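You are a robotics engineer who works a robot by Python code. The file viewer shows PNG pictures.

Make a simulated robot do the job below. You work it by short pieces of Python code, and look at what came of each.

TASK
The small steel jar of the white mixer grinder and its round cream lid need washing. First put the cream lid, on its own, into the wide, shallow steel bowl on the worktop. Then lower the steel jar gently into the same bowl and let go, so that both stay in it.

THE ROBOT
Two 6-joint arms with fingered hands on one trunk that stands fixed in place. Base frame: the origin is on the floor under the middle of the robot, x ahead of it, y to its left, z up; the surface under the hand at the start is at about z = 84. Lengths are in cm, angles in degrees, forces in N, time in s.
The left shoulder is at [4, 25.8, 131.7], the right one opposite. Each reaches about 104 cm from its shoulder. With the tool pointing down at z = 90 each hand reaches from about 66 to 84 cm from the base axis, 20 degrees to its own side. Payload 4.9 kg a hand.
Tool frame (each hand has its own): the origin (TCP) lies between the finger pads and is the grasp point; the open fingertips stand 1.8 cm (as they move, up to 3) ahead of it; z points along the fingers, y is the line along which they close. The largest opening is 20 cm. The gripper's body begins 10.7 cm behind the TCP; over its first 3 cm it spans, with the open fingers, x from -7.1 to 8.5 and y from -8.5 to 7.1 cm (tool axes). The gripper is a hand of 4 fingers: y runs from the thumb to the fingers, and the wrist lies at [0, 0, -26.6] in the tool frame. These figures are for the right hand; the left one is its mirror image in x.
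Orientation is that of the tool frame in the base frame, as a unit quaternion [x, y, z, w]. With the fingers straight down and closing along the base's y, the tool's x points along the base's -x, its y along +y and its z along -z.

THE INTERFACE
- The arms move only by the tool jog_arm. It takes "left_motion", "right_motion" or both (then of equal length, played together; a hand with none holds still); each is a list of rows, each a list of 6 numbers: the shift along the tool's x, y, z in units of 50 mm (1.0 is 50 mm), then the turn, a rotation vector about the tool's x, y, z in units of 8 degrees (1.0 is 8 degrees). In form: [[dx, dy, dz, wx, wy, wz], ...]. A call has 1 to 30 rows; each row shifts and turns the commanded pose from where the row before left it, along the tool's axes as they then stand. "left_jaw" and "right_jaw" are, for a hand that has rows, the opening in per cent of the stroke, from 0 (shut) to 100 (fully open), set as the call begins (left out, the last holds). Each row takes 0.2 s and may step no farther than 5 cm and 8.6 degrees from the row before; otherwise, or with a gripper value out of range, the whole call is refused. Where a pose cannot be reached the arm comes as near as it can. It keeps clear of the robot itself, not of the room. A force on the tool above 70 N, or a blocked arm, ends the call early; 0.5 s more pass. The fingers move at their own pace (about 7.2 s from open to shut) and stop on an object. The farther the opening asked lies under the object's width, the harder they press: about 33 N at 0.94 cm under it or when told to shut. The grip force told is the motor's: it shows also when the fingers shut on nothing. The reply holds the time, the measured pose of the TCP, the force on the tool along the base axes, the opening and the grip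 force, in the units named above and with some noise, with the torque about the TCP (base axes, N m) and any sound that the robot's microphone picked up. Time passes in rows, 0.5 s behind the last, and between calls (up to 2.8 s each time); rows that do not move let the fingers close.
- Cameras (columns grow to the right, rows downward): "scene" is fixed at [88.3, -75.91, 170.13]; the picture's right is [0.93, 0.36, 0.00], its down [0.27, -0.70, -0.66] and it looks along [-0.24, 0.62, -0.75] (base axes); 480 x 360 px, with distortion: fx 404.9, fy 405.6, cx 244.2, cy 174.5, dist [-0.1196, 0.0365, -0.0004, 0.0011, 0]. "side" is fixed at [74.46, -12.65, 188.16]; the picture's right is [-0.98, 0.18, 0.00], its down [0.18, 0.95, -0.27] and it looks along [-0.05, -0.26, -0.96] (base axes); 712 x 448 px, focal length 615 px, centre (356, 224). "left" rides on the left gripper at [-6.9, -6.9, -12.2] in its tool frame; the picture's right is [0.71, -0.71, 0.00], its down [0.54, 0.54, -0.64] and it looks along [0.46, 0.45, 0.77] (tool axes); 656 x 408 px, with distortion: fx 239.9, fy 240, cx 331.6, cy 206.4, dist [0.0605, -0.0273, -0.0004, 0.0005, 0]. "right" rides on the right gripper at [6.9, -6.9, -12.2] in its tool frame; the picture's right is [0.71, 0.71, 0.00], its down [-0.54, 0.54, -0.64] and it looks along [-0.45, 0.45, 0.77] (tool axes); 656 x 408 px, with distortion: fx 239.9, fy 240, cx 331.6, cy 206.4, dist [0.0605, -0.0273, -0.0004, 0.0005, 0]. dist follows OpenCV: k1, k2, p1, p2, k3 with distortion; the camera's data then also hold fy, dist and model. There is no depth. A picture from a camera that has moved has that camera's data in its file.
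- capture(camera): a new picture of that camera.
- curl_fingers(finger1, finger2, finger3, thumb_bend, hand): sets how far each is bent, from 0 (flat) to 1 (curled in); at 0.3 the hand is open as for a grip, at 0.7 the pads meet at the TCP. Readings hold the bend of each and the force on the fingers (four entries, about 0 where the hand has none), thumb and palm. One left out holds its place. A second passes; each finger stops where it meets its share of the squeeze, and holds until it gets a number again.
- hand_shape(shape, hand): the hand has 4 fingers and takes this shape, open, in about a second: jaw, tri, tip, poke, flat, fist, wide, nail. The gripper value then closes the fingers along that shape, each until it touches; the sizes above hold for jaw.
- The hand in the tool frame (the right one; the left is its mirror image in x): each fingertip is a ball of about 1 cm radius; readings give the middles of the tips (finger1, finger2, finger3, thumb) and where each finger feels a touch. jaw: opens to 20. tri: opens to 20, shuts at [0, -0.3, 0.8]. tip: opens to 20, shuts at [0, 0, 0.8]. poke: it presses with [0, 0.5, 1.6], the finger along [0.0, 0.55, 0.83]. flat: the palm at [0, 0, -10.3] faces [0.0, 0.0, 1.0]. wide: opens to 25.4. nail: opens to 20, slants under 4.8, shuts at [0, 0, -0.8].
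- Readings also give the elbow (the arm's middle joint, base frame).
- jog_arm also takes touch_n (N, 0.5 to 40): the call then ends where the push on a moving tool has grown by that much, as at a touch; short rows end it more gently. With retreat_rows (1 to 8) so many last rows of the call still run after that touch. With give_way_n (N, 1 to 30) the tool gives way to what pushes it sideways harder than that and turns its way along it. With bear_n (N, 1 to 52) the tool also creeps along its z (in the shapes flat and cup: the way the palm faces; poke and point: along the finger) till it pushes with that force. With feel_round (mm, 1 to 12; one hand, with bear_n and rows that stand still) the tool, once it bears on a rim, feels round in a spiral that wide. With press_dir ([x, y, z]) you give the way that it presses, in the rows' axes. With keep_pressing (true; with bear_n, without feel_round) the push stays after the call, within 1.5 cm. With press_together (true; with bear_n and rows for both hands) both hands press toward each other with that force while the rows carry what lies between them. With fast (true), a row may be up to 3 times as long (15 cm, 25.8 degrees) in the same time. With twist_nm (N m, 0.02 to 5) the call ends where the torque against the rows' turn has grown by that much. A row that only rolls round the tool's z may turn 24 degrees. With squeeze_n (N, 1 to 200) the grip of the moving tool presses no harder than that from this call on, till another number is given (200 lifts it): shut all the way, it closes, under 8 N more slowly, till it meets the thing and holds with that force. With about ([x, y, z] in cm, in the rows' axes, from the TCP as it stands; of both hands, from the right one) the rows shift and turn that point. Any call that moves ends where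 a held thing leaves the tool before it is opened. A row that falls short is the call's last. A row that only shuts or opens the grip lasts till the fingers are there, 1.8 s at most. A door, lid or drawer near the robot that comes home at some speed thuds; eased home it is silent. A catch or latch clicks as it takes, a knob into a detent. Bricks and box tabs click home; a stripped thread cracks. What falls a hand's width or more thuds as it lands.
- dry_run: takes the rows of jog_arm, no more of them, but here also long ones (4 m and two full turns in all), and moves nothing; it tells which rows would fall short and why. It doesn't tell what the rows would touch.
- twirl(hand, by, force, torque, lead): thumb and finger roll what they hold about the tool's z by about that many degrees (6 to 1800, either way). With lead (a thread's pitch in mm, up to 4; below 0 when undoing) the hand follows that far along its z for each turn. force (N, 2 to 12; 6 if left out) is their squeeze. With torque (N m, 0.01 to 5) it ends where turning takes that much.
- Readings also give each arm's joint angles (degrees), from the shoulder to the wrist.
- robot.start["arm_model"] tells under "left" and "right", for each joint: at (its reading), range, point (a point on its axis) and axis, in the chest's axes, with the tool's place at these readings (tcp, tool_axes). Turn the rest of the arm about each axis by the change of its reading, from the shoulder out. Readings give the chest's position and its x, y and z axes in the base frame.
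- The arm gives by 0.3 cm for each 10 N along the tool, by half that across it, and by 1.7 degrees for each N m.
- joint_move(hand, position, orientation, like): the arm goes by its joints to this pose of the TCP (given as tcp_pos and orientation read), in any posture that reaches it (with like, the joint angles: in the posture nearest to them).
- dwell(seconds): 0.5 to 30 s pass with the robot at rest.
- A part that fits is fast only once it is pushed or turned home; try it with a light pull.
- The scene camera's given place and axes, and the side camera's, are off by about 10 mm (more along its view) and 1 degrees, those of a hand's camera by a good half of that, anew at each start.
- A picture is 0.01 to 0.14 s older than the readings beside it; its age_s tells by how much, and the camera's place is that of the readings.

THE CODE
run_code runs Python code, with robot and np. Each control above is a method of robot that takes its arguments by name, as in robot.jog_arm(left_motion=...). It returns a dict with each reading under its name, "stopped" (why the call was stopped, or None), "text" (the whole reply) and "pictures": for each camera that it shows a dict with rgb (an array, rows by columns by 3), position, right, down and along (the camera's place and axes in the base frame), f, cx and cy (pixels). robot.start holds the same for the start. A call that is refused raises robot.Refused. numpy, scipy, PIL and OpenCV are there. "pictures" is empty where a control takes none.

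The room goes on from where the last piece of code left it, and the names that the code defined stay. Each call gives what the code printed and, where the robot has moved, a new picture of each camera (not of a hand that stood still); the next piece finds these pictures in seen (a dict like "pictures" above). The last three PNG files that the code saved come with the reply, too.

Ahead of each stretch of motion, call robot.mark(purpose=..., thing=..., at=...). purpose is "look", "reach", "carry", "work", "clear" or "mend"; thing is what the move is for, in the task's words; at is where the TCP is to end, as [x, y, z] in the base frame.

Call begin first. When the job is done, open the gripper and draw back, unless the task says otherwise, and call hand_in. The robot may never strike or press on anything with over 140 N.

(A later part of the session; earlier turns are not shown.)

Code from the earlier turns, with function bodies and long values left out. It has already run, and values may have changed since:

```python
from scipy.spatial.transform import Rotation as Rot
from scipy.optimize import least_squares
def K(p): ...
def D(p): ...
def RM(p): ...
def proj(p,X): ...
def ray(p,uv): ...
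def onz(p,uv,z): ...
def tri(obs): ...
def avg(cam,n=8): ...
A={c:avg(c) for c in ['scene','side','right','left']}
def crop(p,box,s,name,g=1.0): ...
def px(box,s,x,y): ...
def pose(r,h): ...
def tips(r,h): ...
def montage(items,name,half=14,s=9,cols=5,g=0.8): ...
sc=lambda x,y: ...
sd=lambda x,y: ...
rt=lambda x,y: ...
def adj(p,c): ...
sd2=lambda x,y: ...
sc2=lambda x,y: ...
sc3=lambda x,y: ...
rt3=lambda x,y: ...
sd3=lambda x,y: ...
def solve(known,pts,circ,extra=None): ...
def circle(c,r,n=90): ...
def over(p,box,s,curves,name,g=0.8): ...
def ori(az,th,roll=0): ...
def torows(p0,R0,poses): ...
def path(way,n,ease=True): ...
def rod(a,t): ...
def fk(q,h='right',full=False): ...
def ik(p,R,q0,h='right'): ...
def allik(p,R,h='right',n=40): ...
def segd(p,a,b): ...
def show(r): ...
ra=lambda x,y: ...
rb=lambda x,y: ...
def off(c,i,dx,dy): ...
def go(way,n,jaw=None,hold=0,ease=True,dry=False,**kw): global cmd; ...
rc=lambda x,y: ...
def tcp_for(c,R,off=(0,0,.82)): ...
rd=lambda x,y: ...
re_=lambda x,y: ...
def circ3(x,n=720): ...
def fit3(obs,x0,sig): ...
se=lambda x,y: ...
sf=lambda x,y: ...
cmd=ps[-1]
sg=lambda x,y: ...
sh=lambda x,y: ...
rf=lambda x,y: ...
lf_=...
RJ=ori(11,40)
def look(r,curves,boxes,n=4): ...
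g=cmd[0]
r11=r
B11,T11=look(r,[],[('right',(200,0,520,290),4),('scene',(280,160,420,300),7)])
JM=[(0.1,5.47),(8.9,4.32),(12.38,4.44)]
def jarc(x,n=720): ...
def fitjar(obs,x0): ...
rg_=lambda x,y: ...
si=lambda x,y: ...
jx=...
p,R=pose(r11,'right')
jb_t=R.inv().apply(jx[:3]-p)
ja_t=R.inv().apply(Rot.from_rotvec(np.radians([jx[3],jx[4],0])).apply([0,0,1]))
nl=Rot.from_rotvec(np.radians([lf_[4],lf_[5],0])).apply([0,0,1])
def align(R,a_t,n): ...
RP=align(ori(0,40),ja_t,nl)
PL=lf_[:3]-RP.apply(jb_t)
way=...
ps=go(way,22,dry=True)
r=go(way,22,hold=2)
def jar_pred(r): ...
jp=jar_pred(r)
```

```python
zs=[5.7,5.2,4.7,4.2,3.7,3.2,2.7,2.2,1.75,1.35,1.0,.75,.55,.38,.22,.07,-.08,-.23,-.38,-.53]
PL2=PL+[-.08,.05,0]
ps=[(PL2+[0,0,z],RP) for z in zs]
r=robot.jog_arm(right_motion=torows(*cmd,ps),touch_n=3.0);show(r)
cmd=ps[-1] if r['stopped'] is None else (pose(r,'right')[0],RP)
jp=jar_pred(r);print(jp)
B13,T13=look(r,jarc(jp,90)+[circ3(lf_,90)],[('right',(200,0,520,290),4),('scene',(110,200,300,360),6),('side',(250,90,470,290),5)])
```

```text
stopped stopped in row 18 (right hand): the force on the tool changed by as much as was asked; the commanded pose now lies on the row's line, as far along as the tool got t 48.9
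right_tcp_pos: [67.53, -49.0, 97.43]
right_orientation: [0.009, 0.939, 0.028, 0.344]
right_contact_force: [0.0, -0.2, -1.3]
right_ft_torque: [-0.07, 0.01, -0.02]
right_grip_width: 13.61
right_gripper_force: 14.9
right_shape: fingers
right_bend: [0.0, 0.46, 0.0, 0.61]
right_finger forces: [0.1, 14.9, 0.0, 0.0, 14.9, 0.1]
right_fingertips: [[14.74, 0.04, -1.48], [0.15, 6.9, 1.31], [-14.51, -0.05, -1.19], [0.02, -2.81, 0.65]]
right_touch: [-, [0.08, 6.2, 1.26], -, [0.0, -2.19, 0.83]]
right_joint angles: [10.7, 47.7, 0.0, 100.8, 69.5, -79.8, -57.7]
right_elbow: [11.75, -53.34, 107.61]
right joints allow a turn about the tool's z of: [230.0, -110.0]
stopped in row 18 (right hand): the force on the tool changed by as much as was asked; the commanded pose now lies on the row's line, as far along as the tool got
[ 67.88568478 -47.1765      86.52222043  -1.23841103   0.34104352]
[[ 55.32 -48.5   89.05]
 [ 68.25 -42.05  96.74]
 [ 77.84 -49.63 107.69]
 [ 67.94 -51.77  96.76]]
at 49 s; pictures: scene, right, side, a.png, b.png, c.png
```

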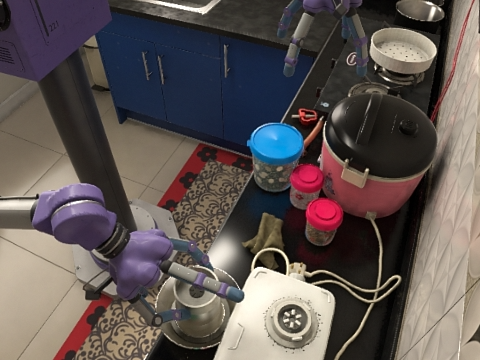

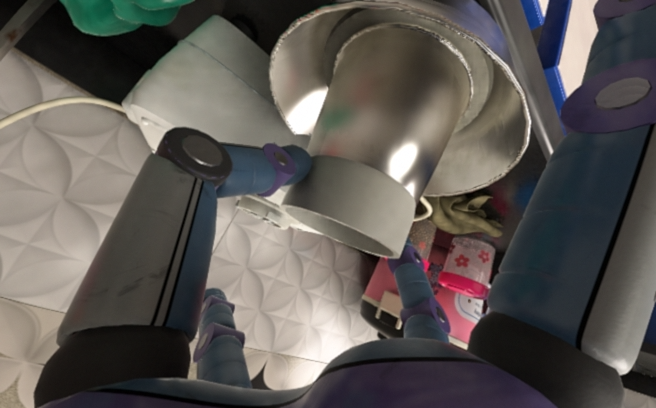

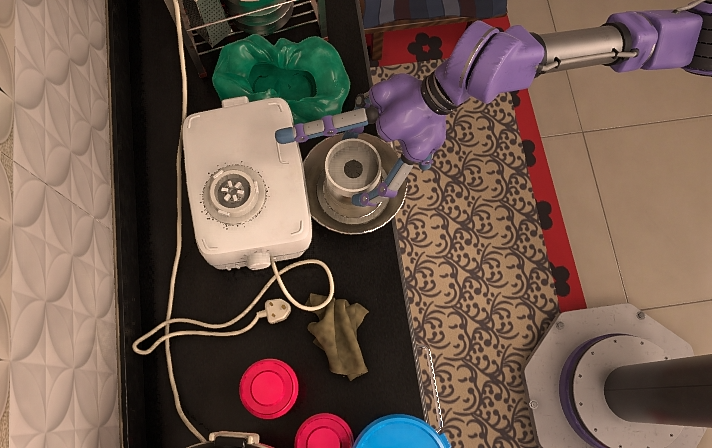

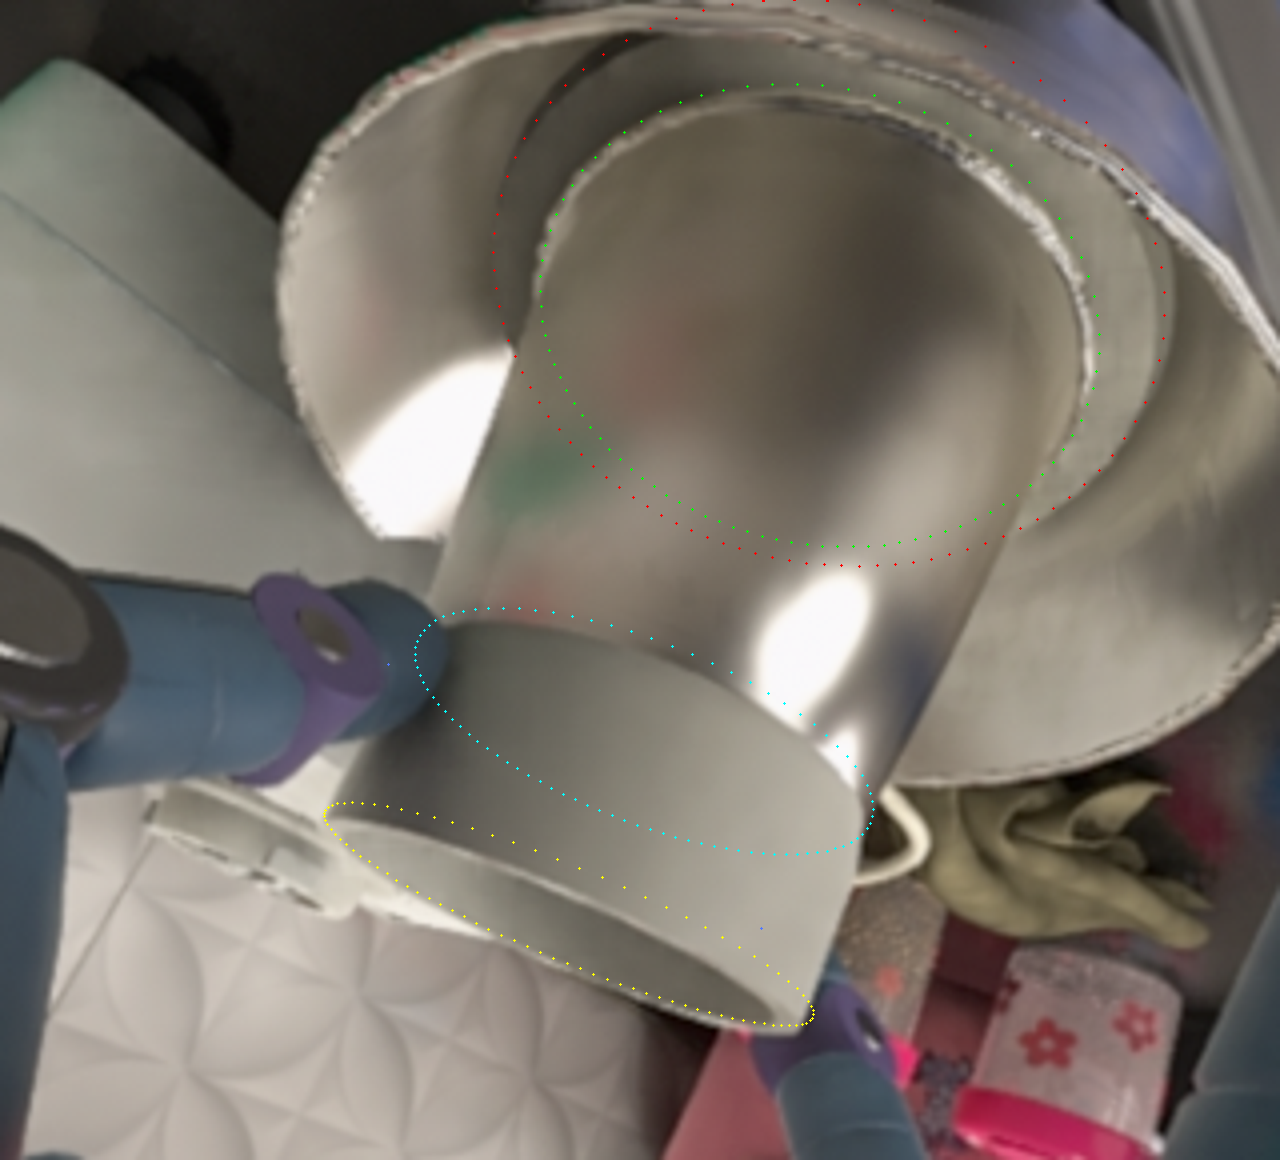

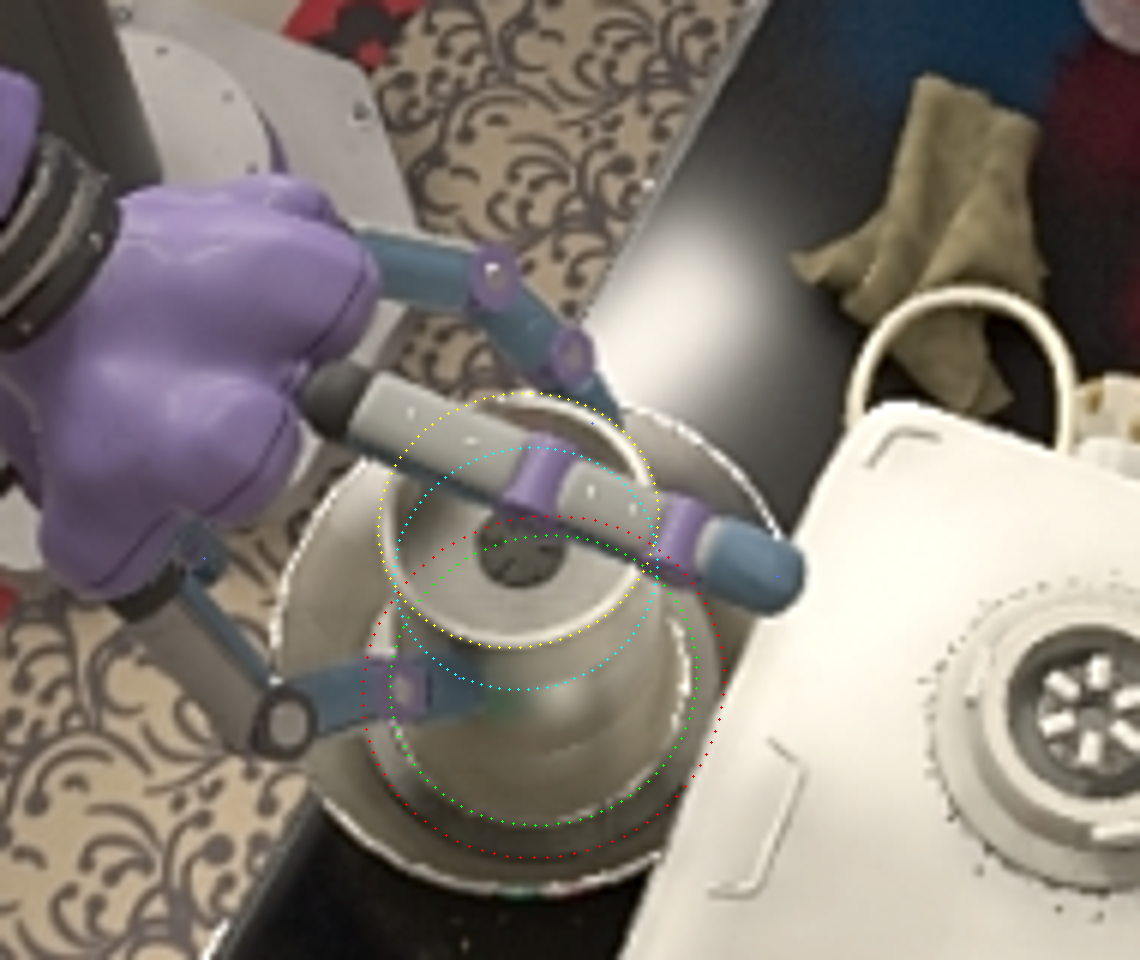

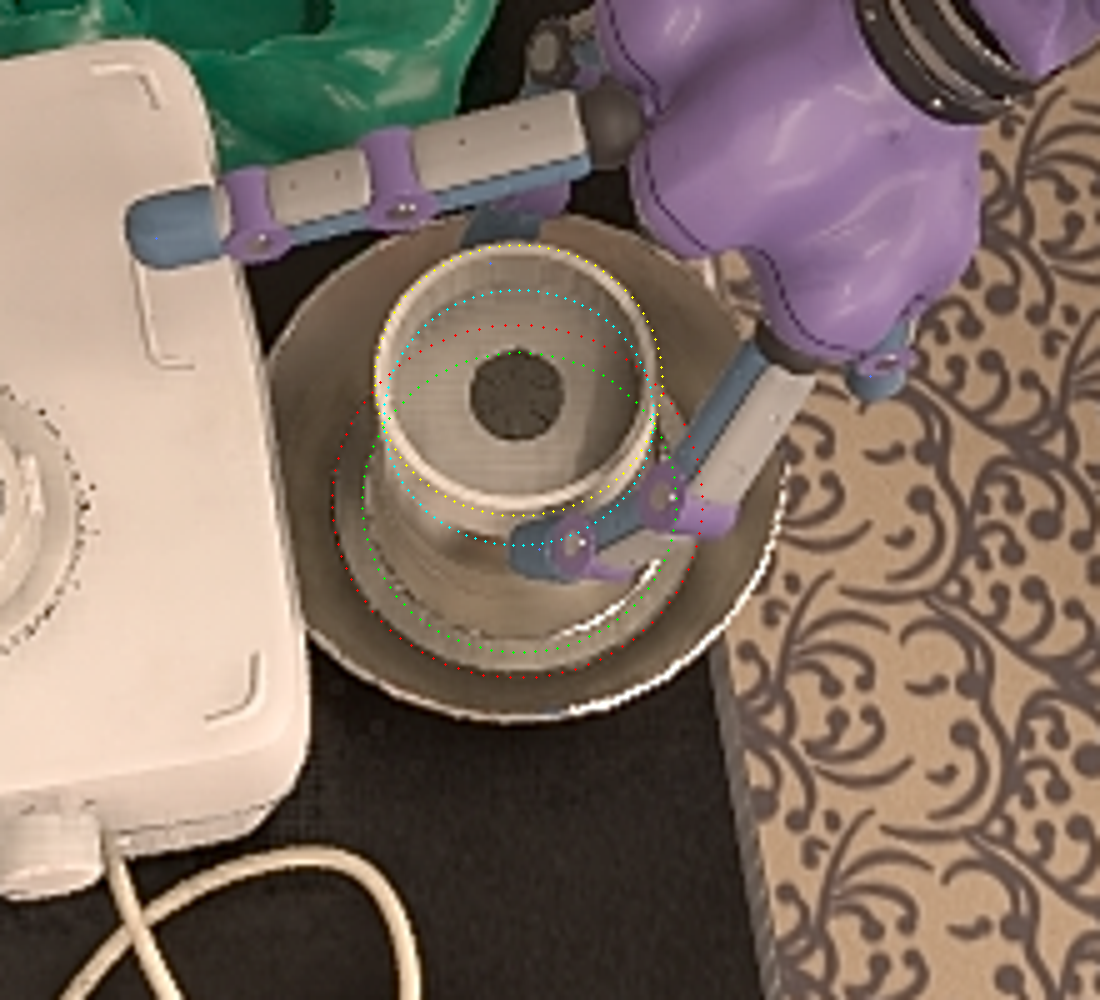

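```python
END=cmd[0]+[-13,0,15]
robot.mark(purpose='clear',thing='steel jar',at=[float(v) for v in END.round(1)])
r=robot.curl_fingers(finger2=0.37,thumb_bend=0.52,hand='right');show(r)
B14,T14=look(r,jarc(jp,90)+[circ3(lf_,90)],[('right',(200,0,520,290),3),('side',(250,90,470,290),5)])
```

```text
stopped None t 50.2
right_tcp_pos: [67.52, -48.97, 97.4]
right_orientation: [0.009, 0.939, 0.029, 0.344]
right_contact_force: [-0.3, -0.1, -0.6]
right_mean force: [-0.16, -0.04, -0.17]
right_ft_torque: [0.04, 0.01, -0.02]
right_grip_width: 14.34
right_gripper_force: 0.1
right_shape: fingers
right_bend: [0.0, 0.37, 0.0, 0.52]
right_finger forces: [0.0, 0.0, 0.1, 0.0, 0.0, 0.1]
right_fingertips: [[14.74, 0.04, -1.48], [-0.05, 9.2, 0.94], [-15.31, 0.01, -2.01], [0.03, -5.45, 0.78]]
right_joint angles: [10.6, 47.7, 0.0, 100.8, 69.5, -79.7, -57.7]
right_elbow: [11.79, -53.5, 107.46]
[[ 55.31 -48.46  89.02]
 [ 68.14 -39.74  97.27]
 [ 77.91 -49.62 108.81]
 [ 68.02 -54.37  96.46]]
at 50 s; pictures: scene, right, side, a.png, b.png
```

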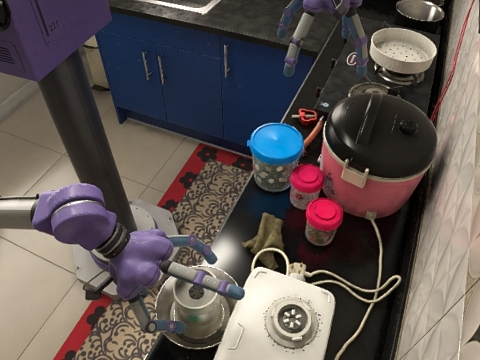

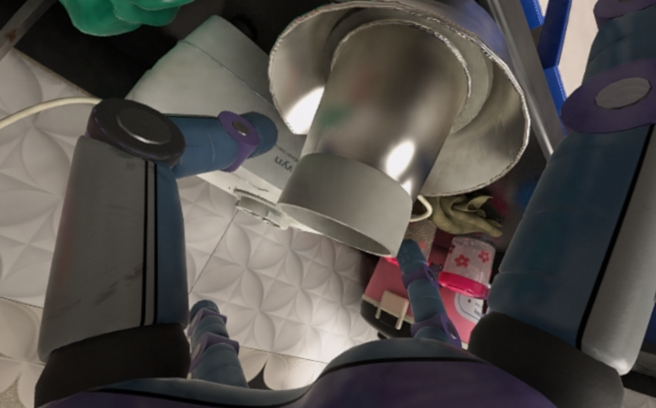

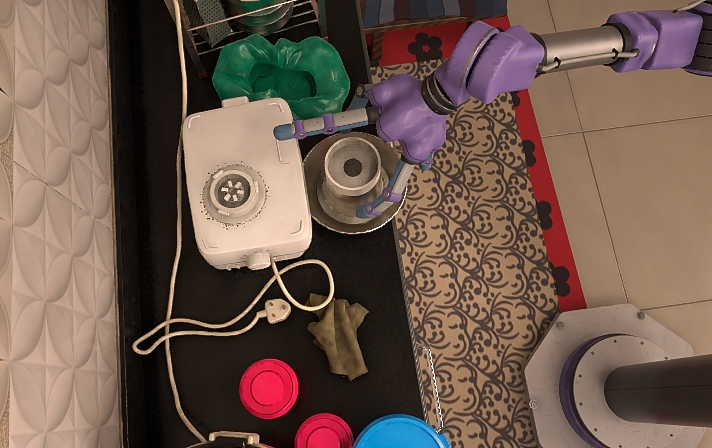

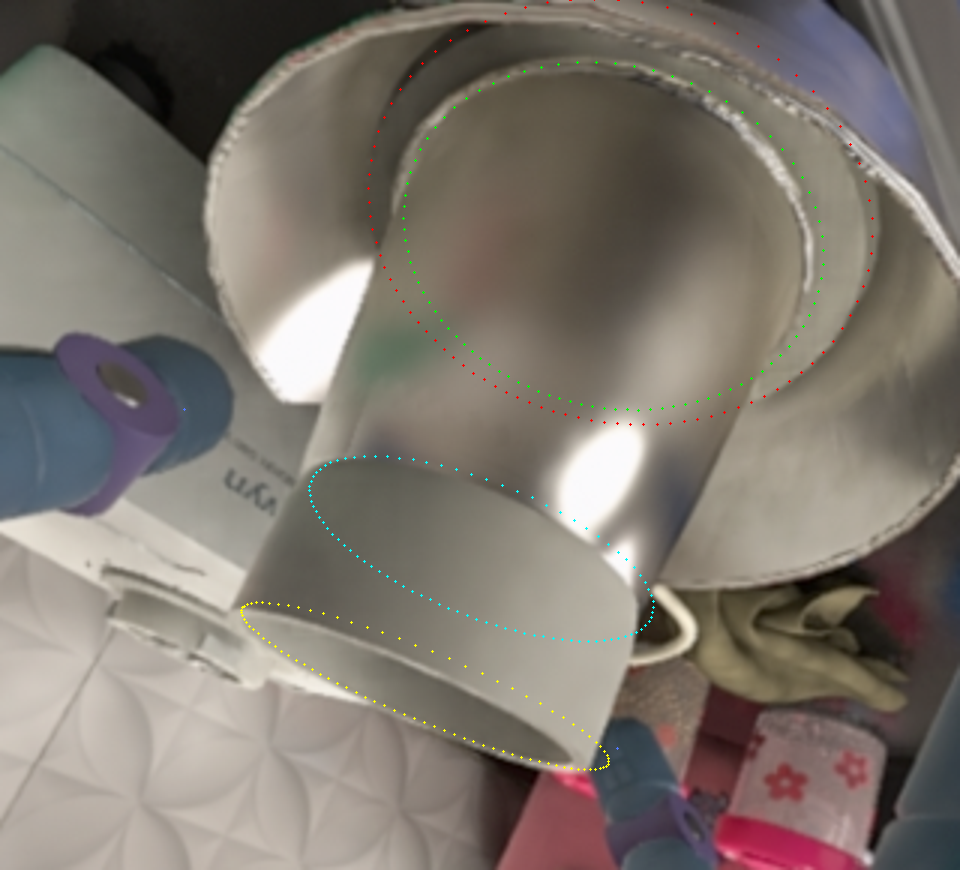

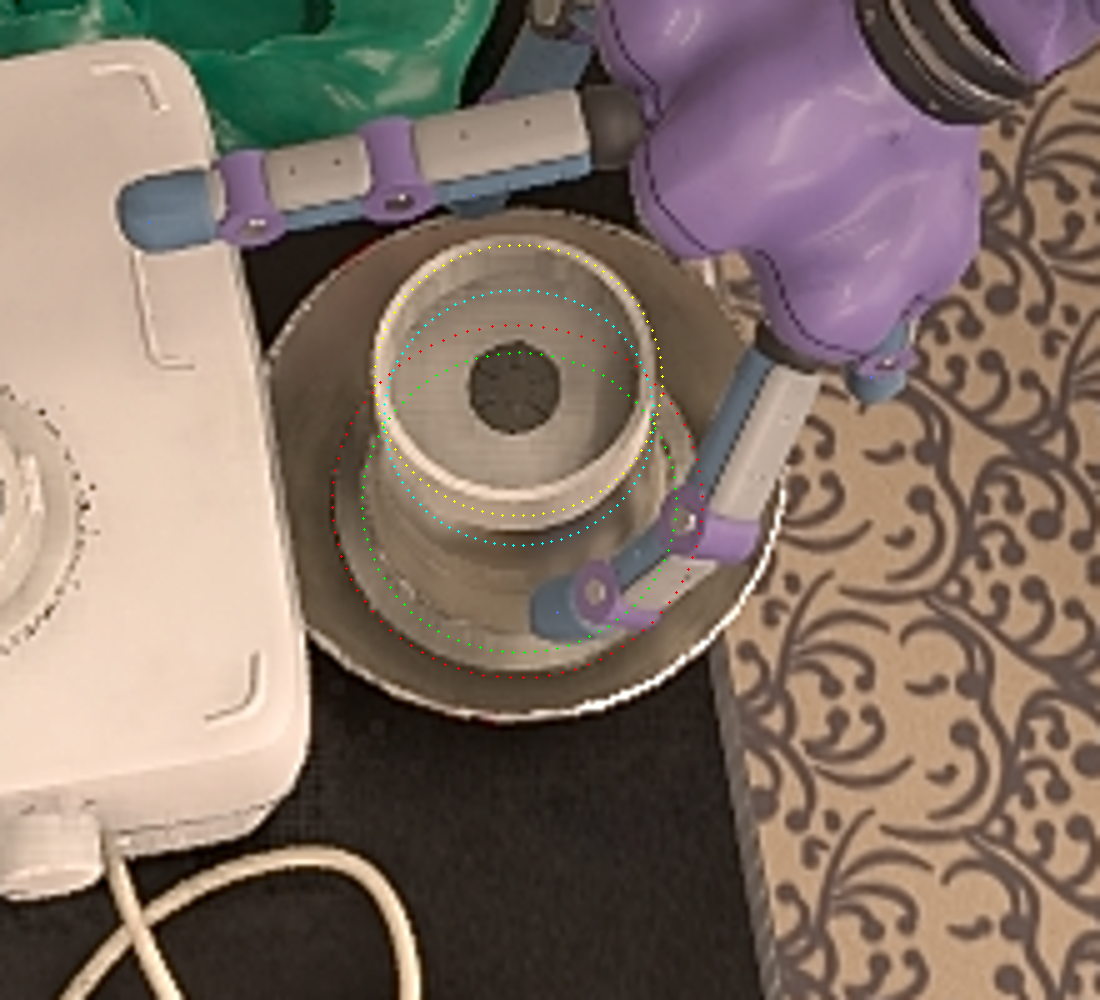

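```python
way=[(END,RP)]
t=robot.dry_run(right_motion=torows(*cmd,path([cmd]+way,10)))['text'];print(t)
assert 'every row' in t
r=go(way,10,hold=2)
Af={c:avg(c,4) for c in ['scene','side']}
for c,nm in [('scene','a.png'),('side','b.png')]:
    a=np.concatenate([A[c]['rgb'],Af[c]['rgb']],1 if c=='scene' else 0);crop(a,(0,0,a.shape[1],a.shape[0]),2,nm,.75)
```

```text
right hand would fall short: row 5, 6, 7, 8, 9, 10 (row 5: the arm can't take that pose from this posture; short by 0.8 cm and 0.0 degrees; no clear posture reaches the last pose from here; it does with the tool turned by [-23.0, 1.0, -19.0] degrees about the base axes)
right fingertips at the last pose, as now bent (base frame): [[42.4, -48.5, 104.1], [55.1, -39.8, 112.4], [64.9, -49.7, 124.0], [55.1, -54.5, 111.6]]
Traceback (most recent call last):
  File "code33", line 4, in <module>
    assert 'every row' in t
           ^^^^^^^^^^^^^^^^
AssertionError
at 50 s; pictures: scene, side
```

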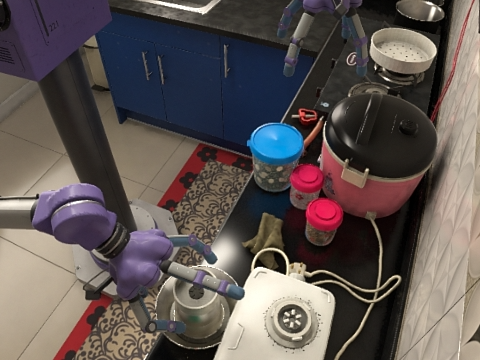

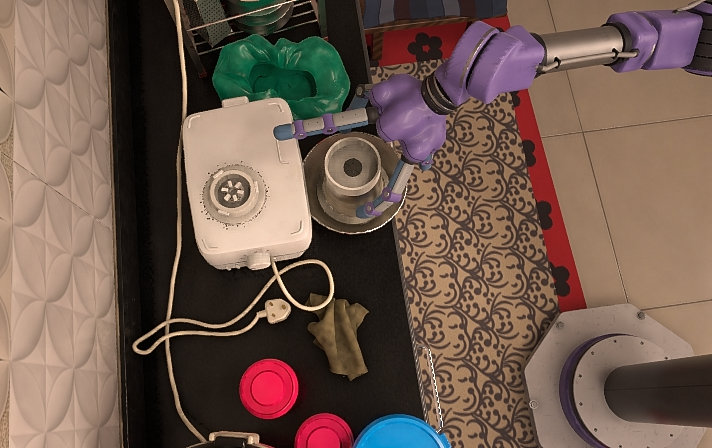

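```python
cands=[[(cmd[0]+[-2,0,6],RP),(cmd[0]+[-2,5,18],ori(-8,44))],[(cmd[0]+[-1,0,6],RP),(cmd[0]+[0,8,18],ori(-10,44))],[(cmd[0]+[-1,0,6],RP),(cmd[0]+[2,10,18],ori(-8,44))]]
for w in cands:
    print(ik(*w[-1],r['right_joint angles'])[0].round(0));go(w,11,dry=True)
```

```text
[  25.   44.    0.  117.   74. -114.  -29.]
every row is in reach
right fingertips at the last pose, as now bent (base frame): [[54.1, -42.4, 106.3], [67.4, -35.0, 114.9], [75.1, -45.3, 127.6], [65.3, -49.5, 114.9]]
[  30.   31.    0.  115.   66. -124.  -28.]
every row is in reach
right fingertips at the last pose, as now bent (base frame): [[56.2, -39.0, 106.3], [69.8, -32.0, 114.8], [77.1, -42.6, 127.6], [67.2, -46.5, 114.9]]
[  33.   25.    0.  112.   62. -124.  -33.]
every row is in reach
right fingertips at the last pose, as now bent (base frame): [[58.1, -37.4, 106.3], [71.4, -30.0, 114.8], [79.1, -40.3, 127.6], [69.3, -44.5, 114.9]]
at 50 s; pictures: scene, side
```

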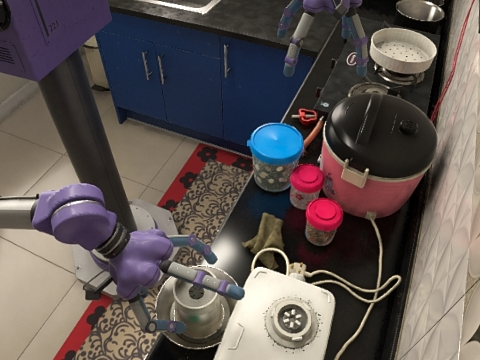

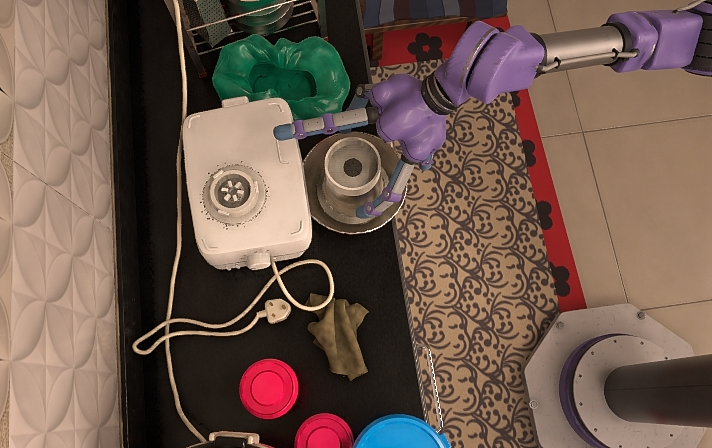

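```python
way=cands[0]
robot.mark(purpose='clear',thing='steel jar',at=[float(v) for v in way[-1][0].round(1)])
r=go(way,11,hold=2)
Af={c:avg(c,4) for c in ['scene','side']}
for c,nm in [('scene','a.png'),('side','b.png')]:
    b=(120,90,440,360) if c=='scene' else (110,0,460,448)
    a=np.concatenate([im['rgb'][b[1]:b[3],b[0]:b[2]] for im in (A[c],Af[c])],1);crop(a,(0,0,a.shape[1],a.shape[0]),2,nm,.75)
```

```text
stopped None t 52.9
right_tcp_pos: [65.49, -44.05, 115.53]
right_orientation: [0.067, 0.924, -0.027, 0.375]
right_contact_force: [0.0, 0.7, 0.5]
right_mean force: [0.25, -0.29, -0.07]
right_ft_torque: [-0.02, 0.0, -0.01]
right_grip_width: 14.34
right_gripper_force: 0.0
right_shape: fingers
right_bend: [0.0, 0.37, 0.0, 0.52]
right_finger forces: [0.0, 0.1, 0.1, 0.0, 0.1, 0.0]
right_fingertips: [[14.74, 0.04, -1.48], [-0.05, 9.2, 0.94], [-15.33, -0.01, -2.08], [0.03, -5.45, 0.78]]
right_joint angles: [25.6, 44.2, 0.0, 116.7, 73.8, -114.2, -28.3]
right_elbow: [18.48, -51.93, 109.07]
right joints allow a turn about the tool's z of: [200.0, -140.0]
cmd [ 65.53 -44.   115.43]
at 53 s; pictures: scene, right, side, a.png, b.png
```

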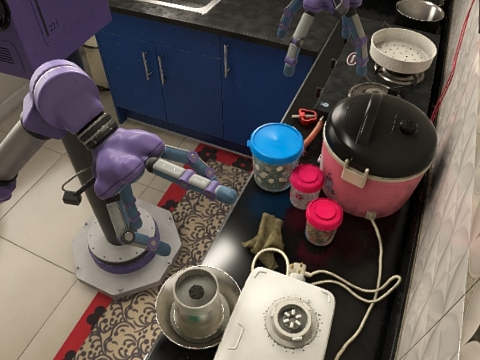

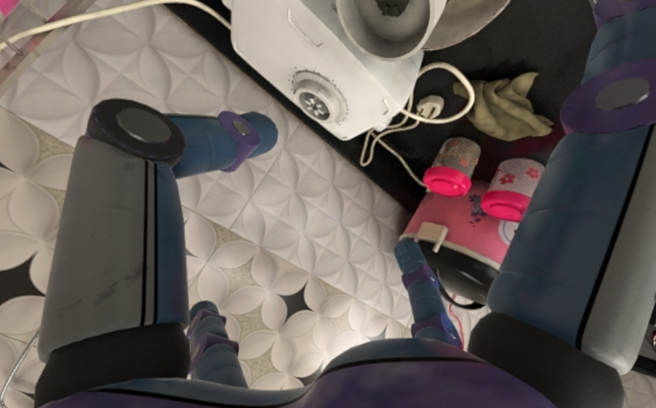

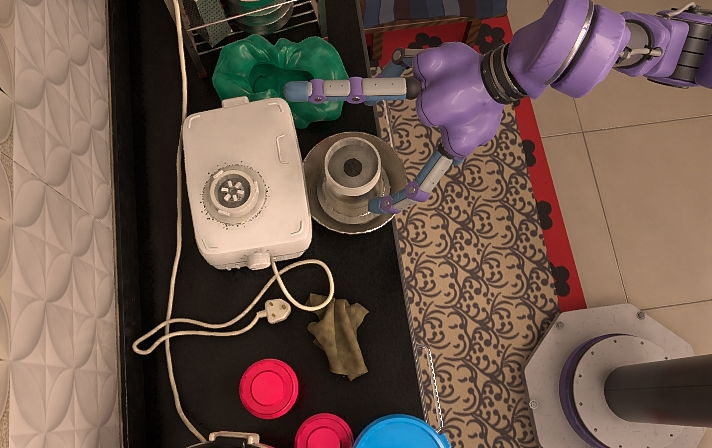

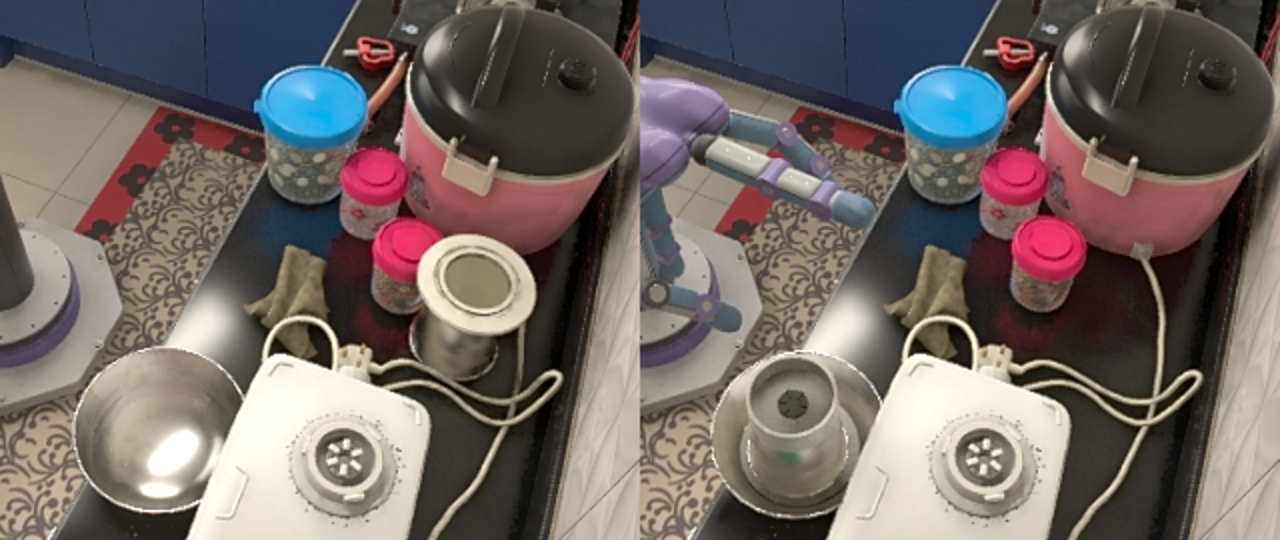

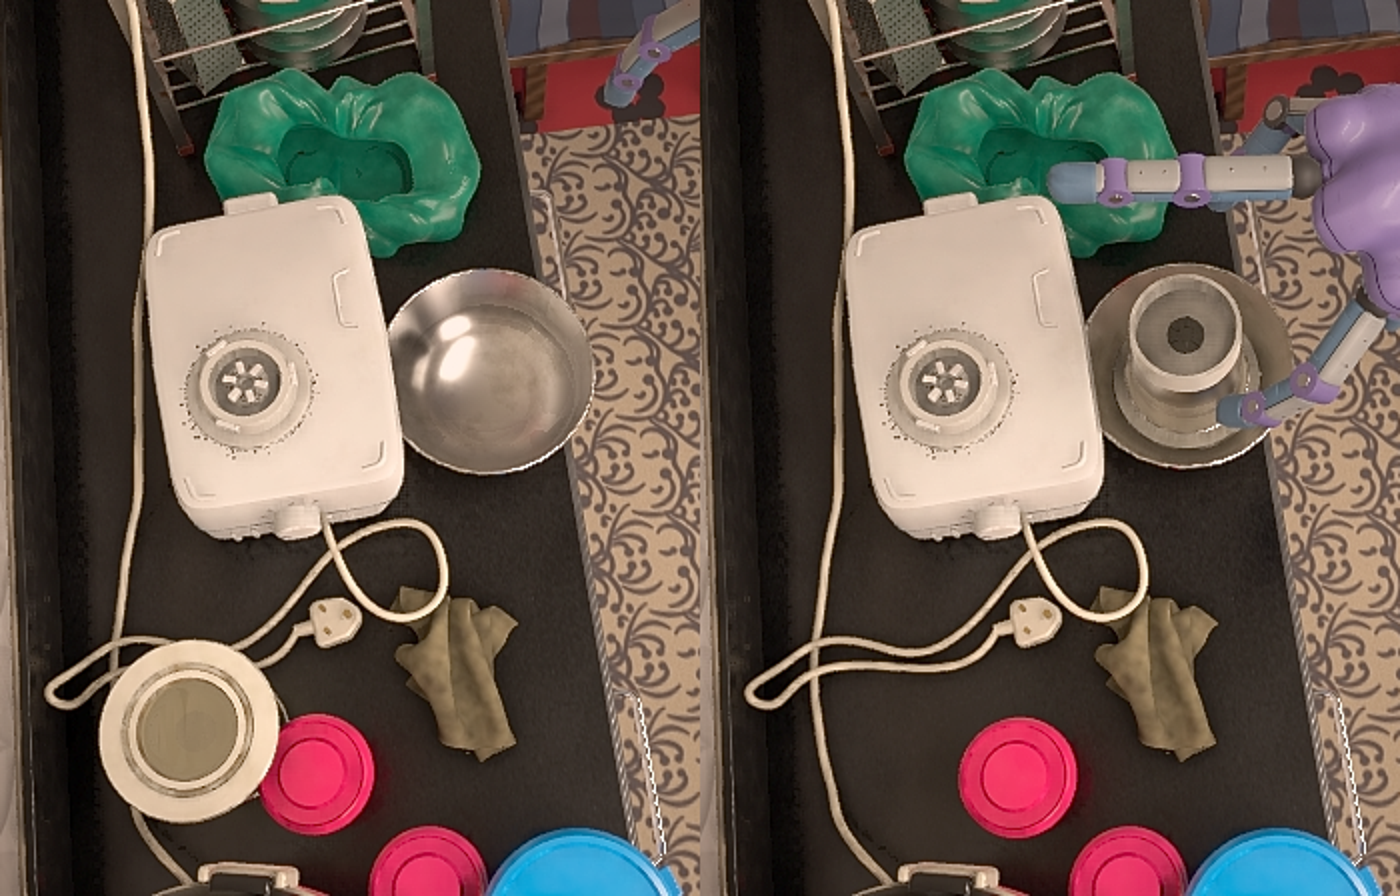

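Request:
hand_in()

```text
Handed in.
```

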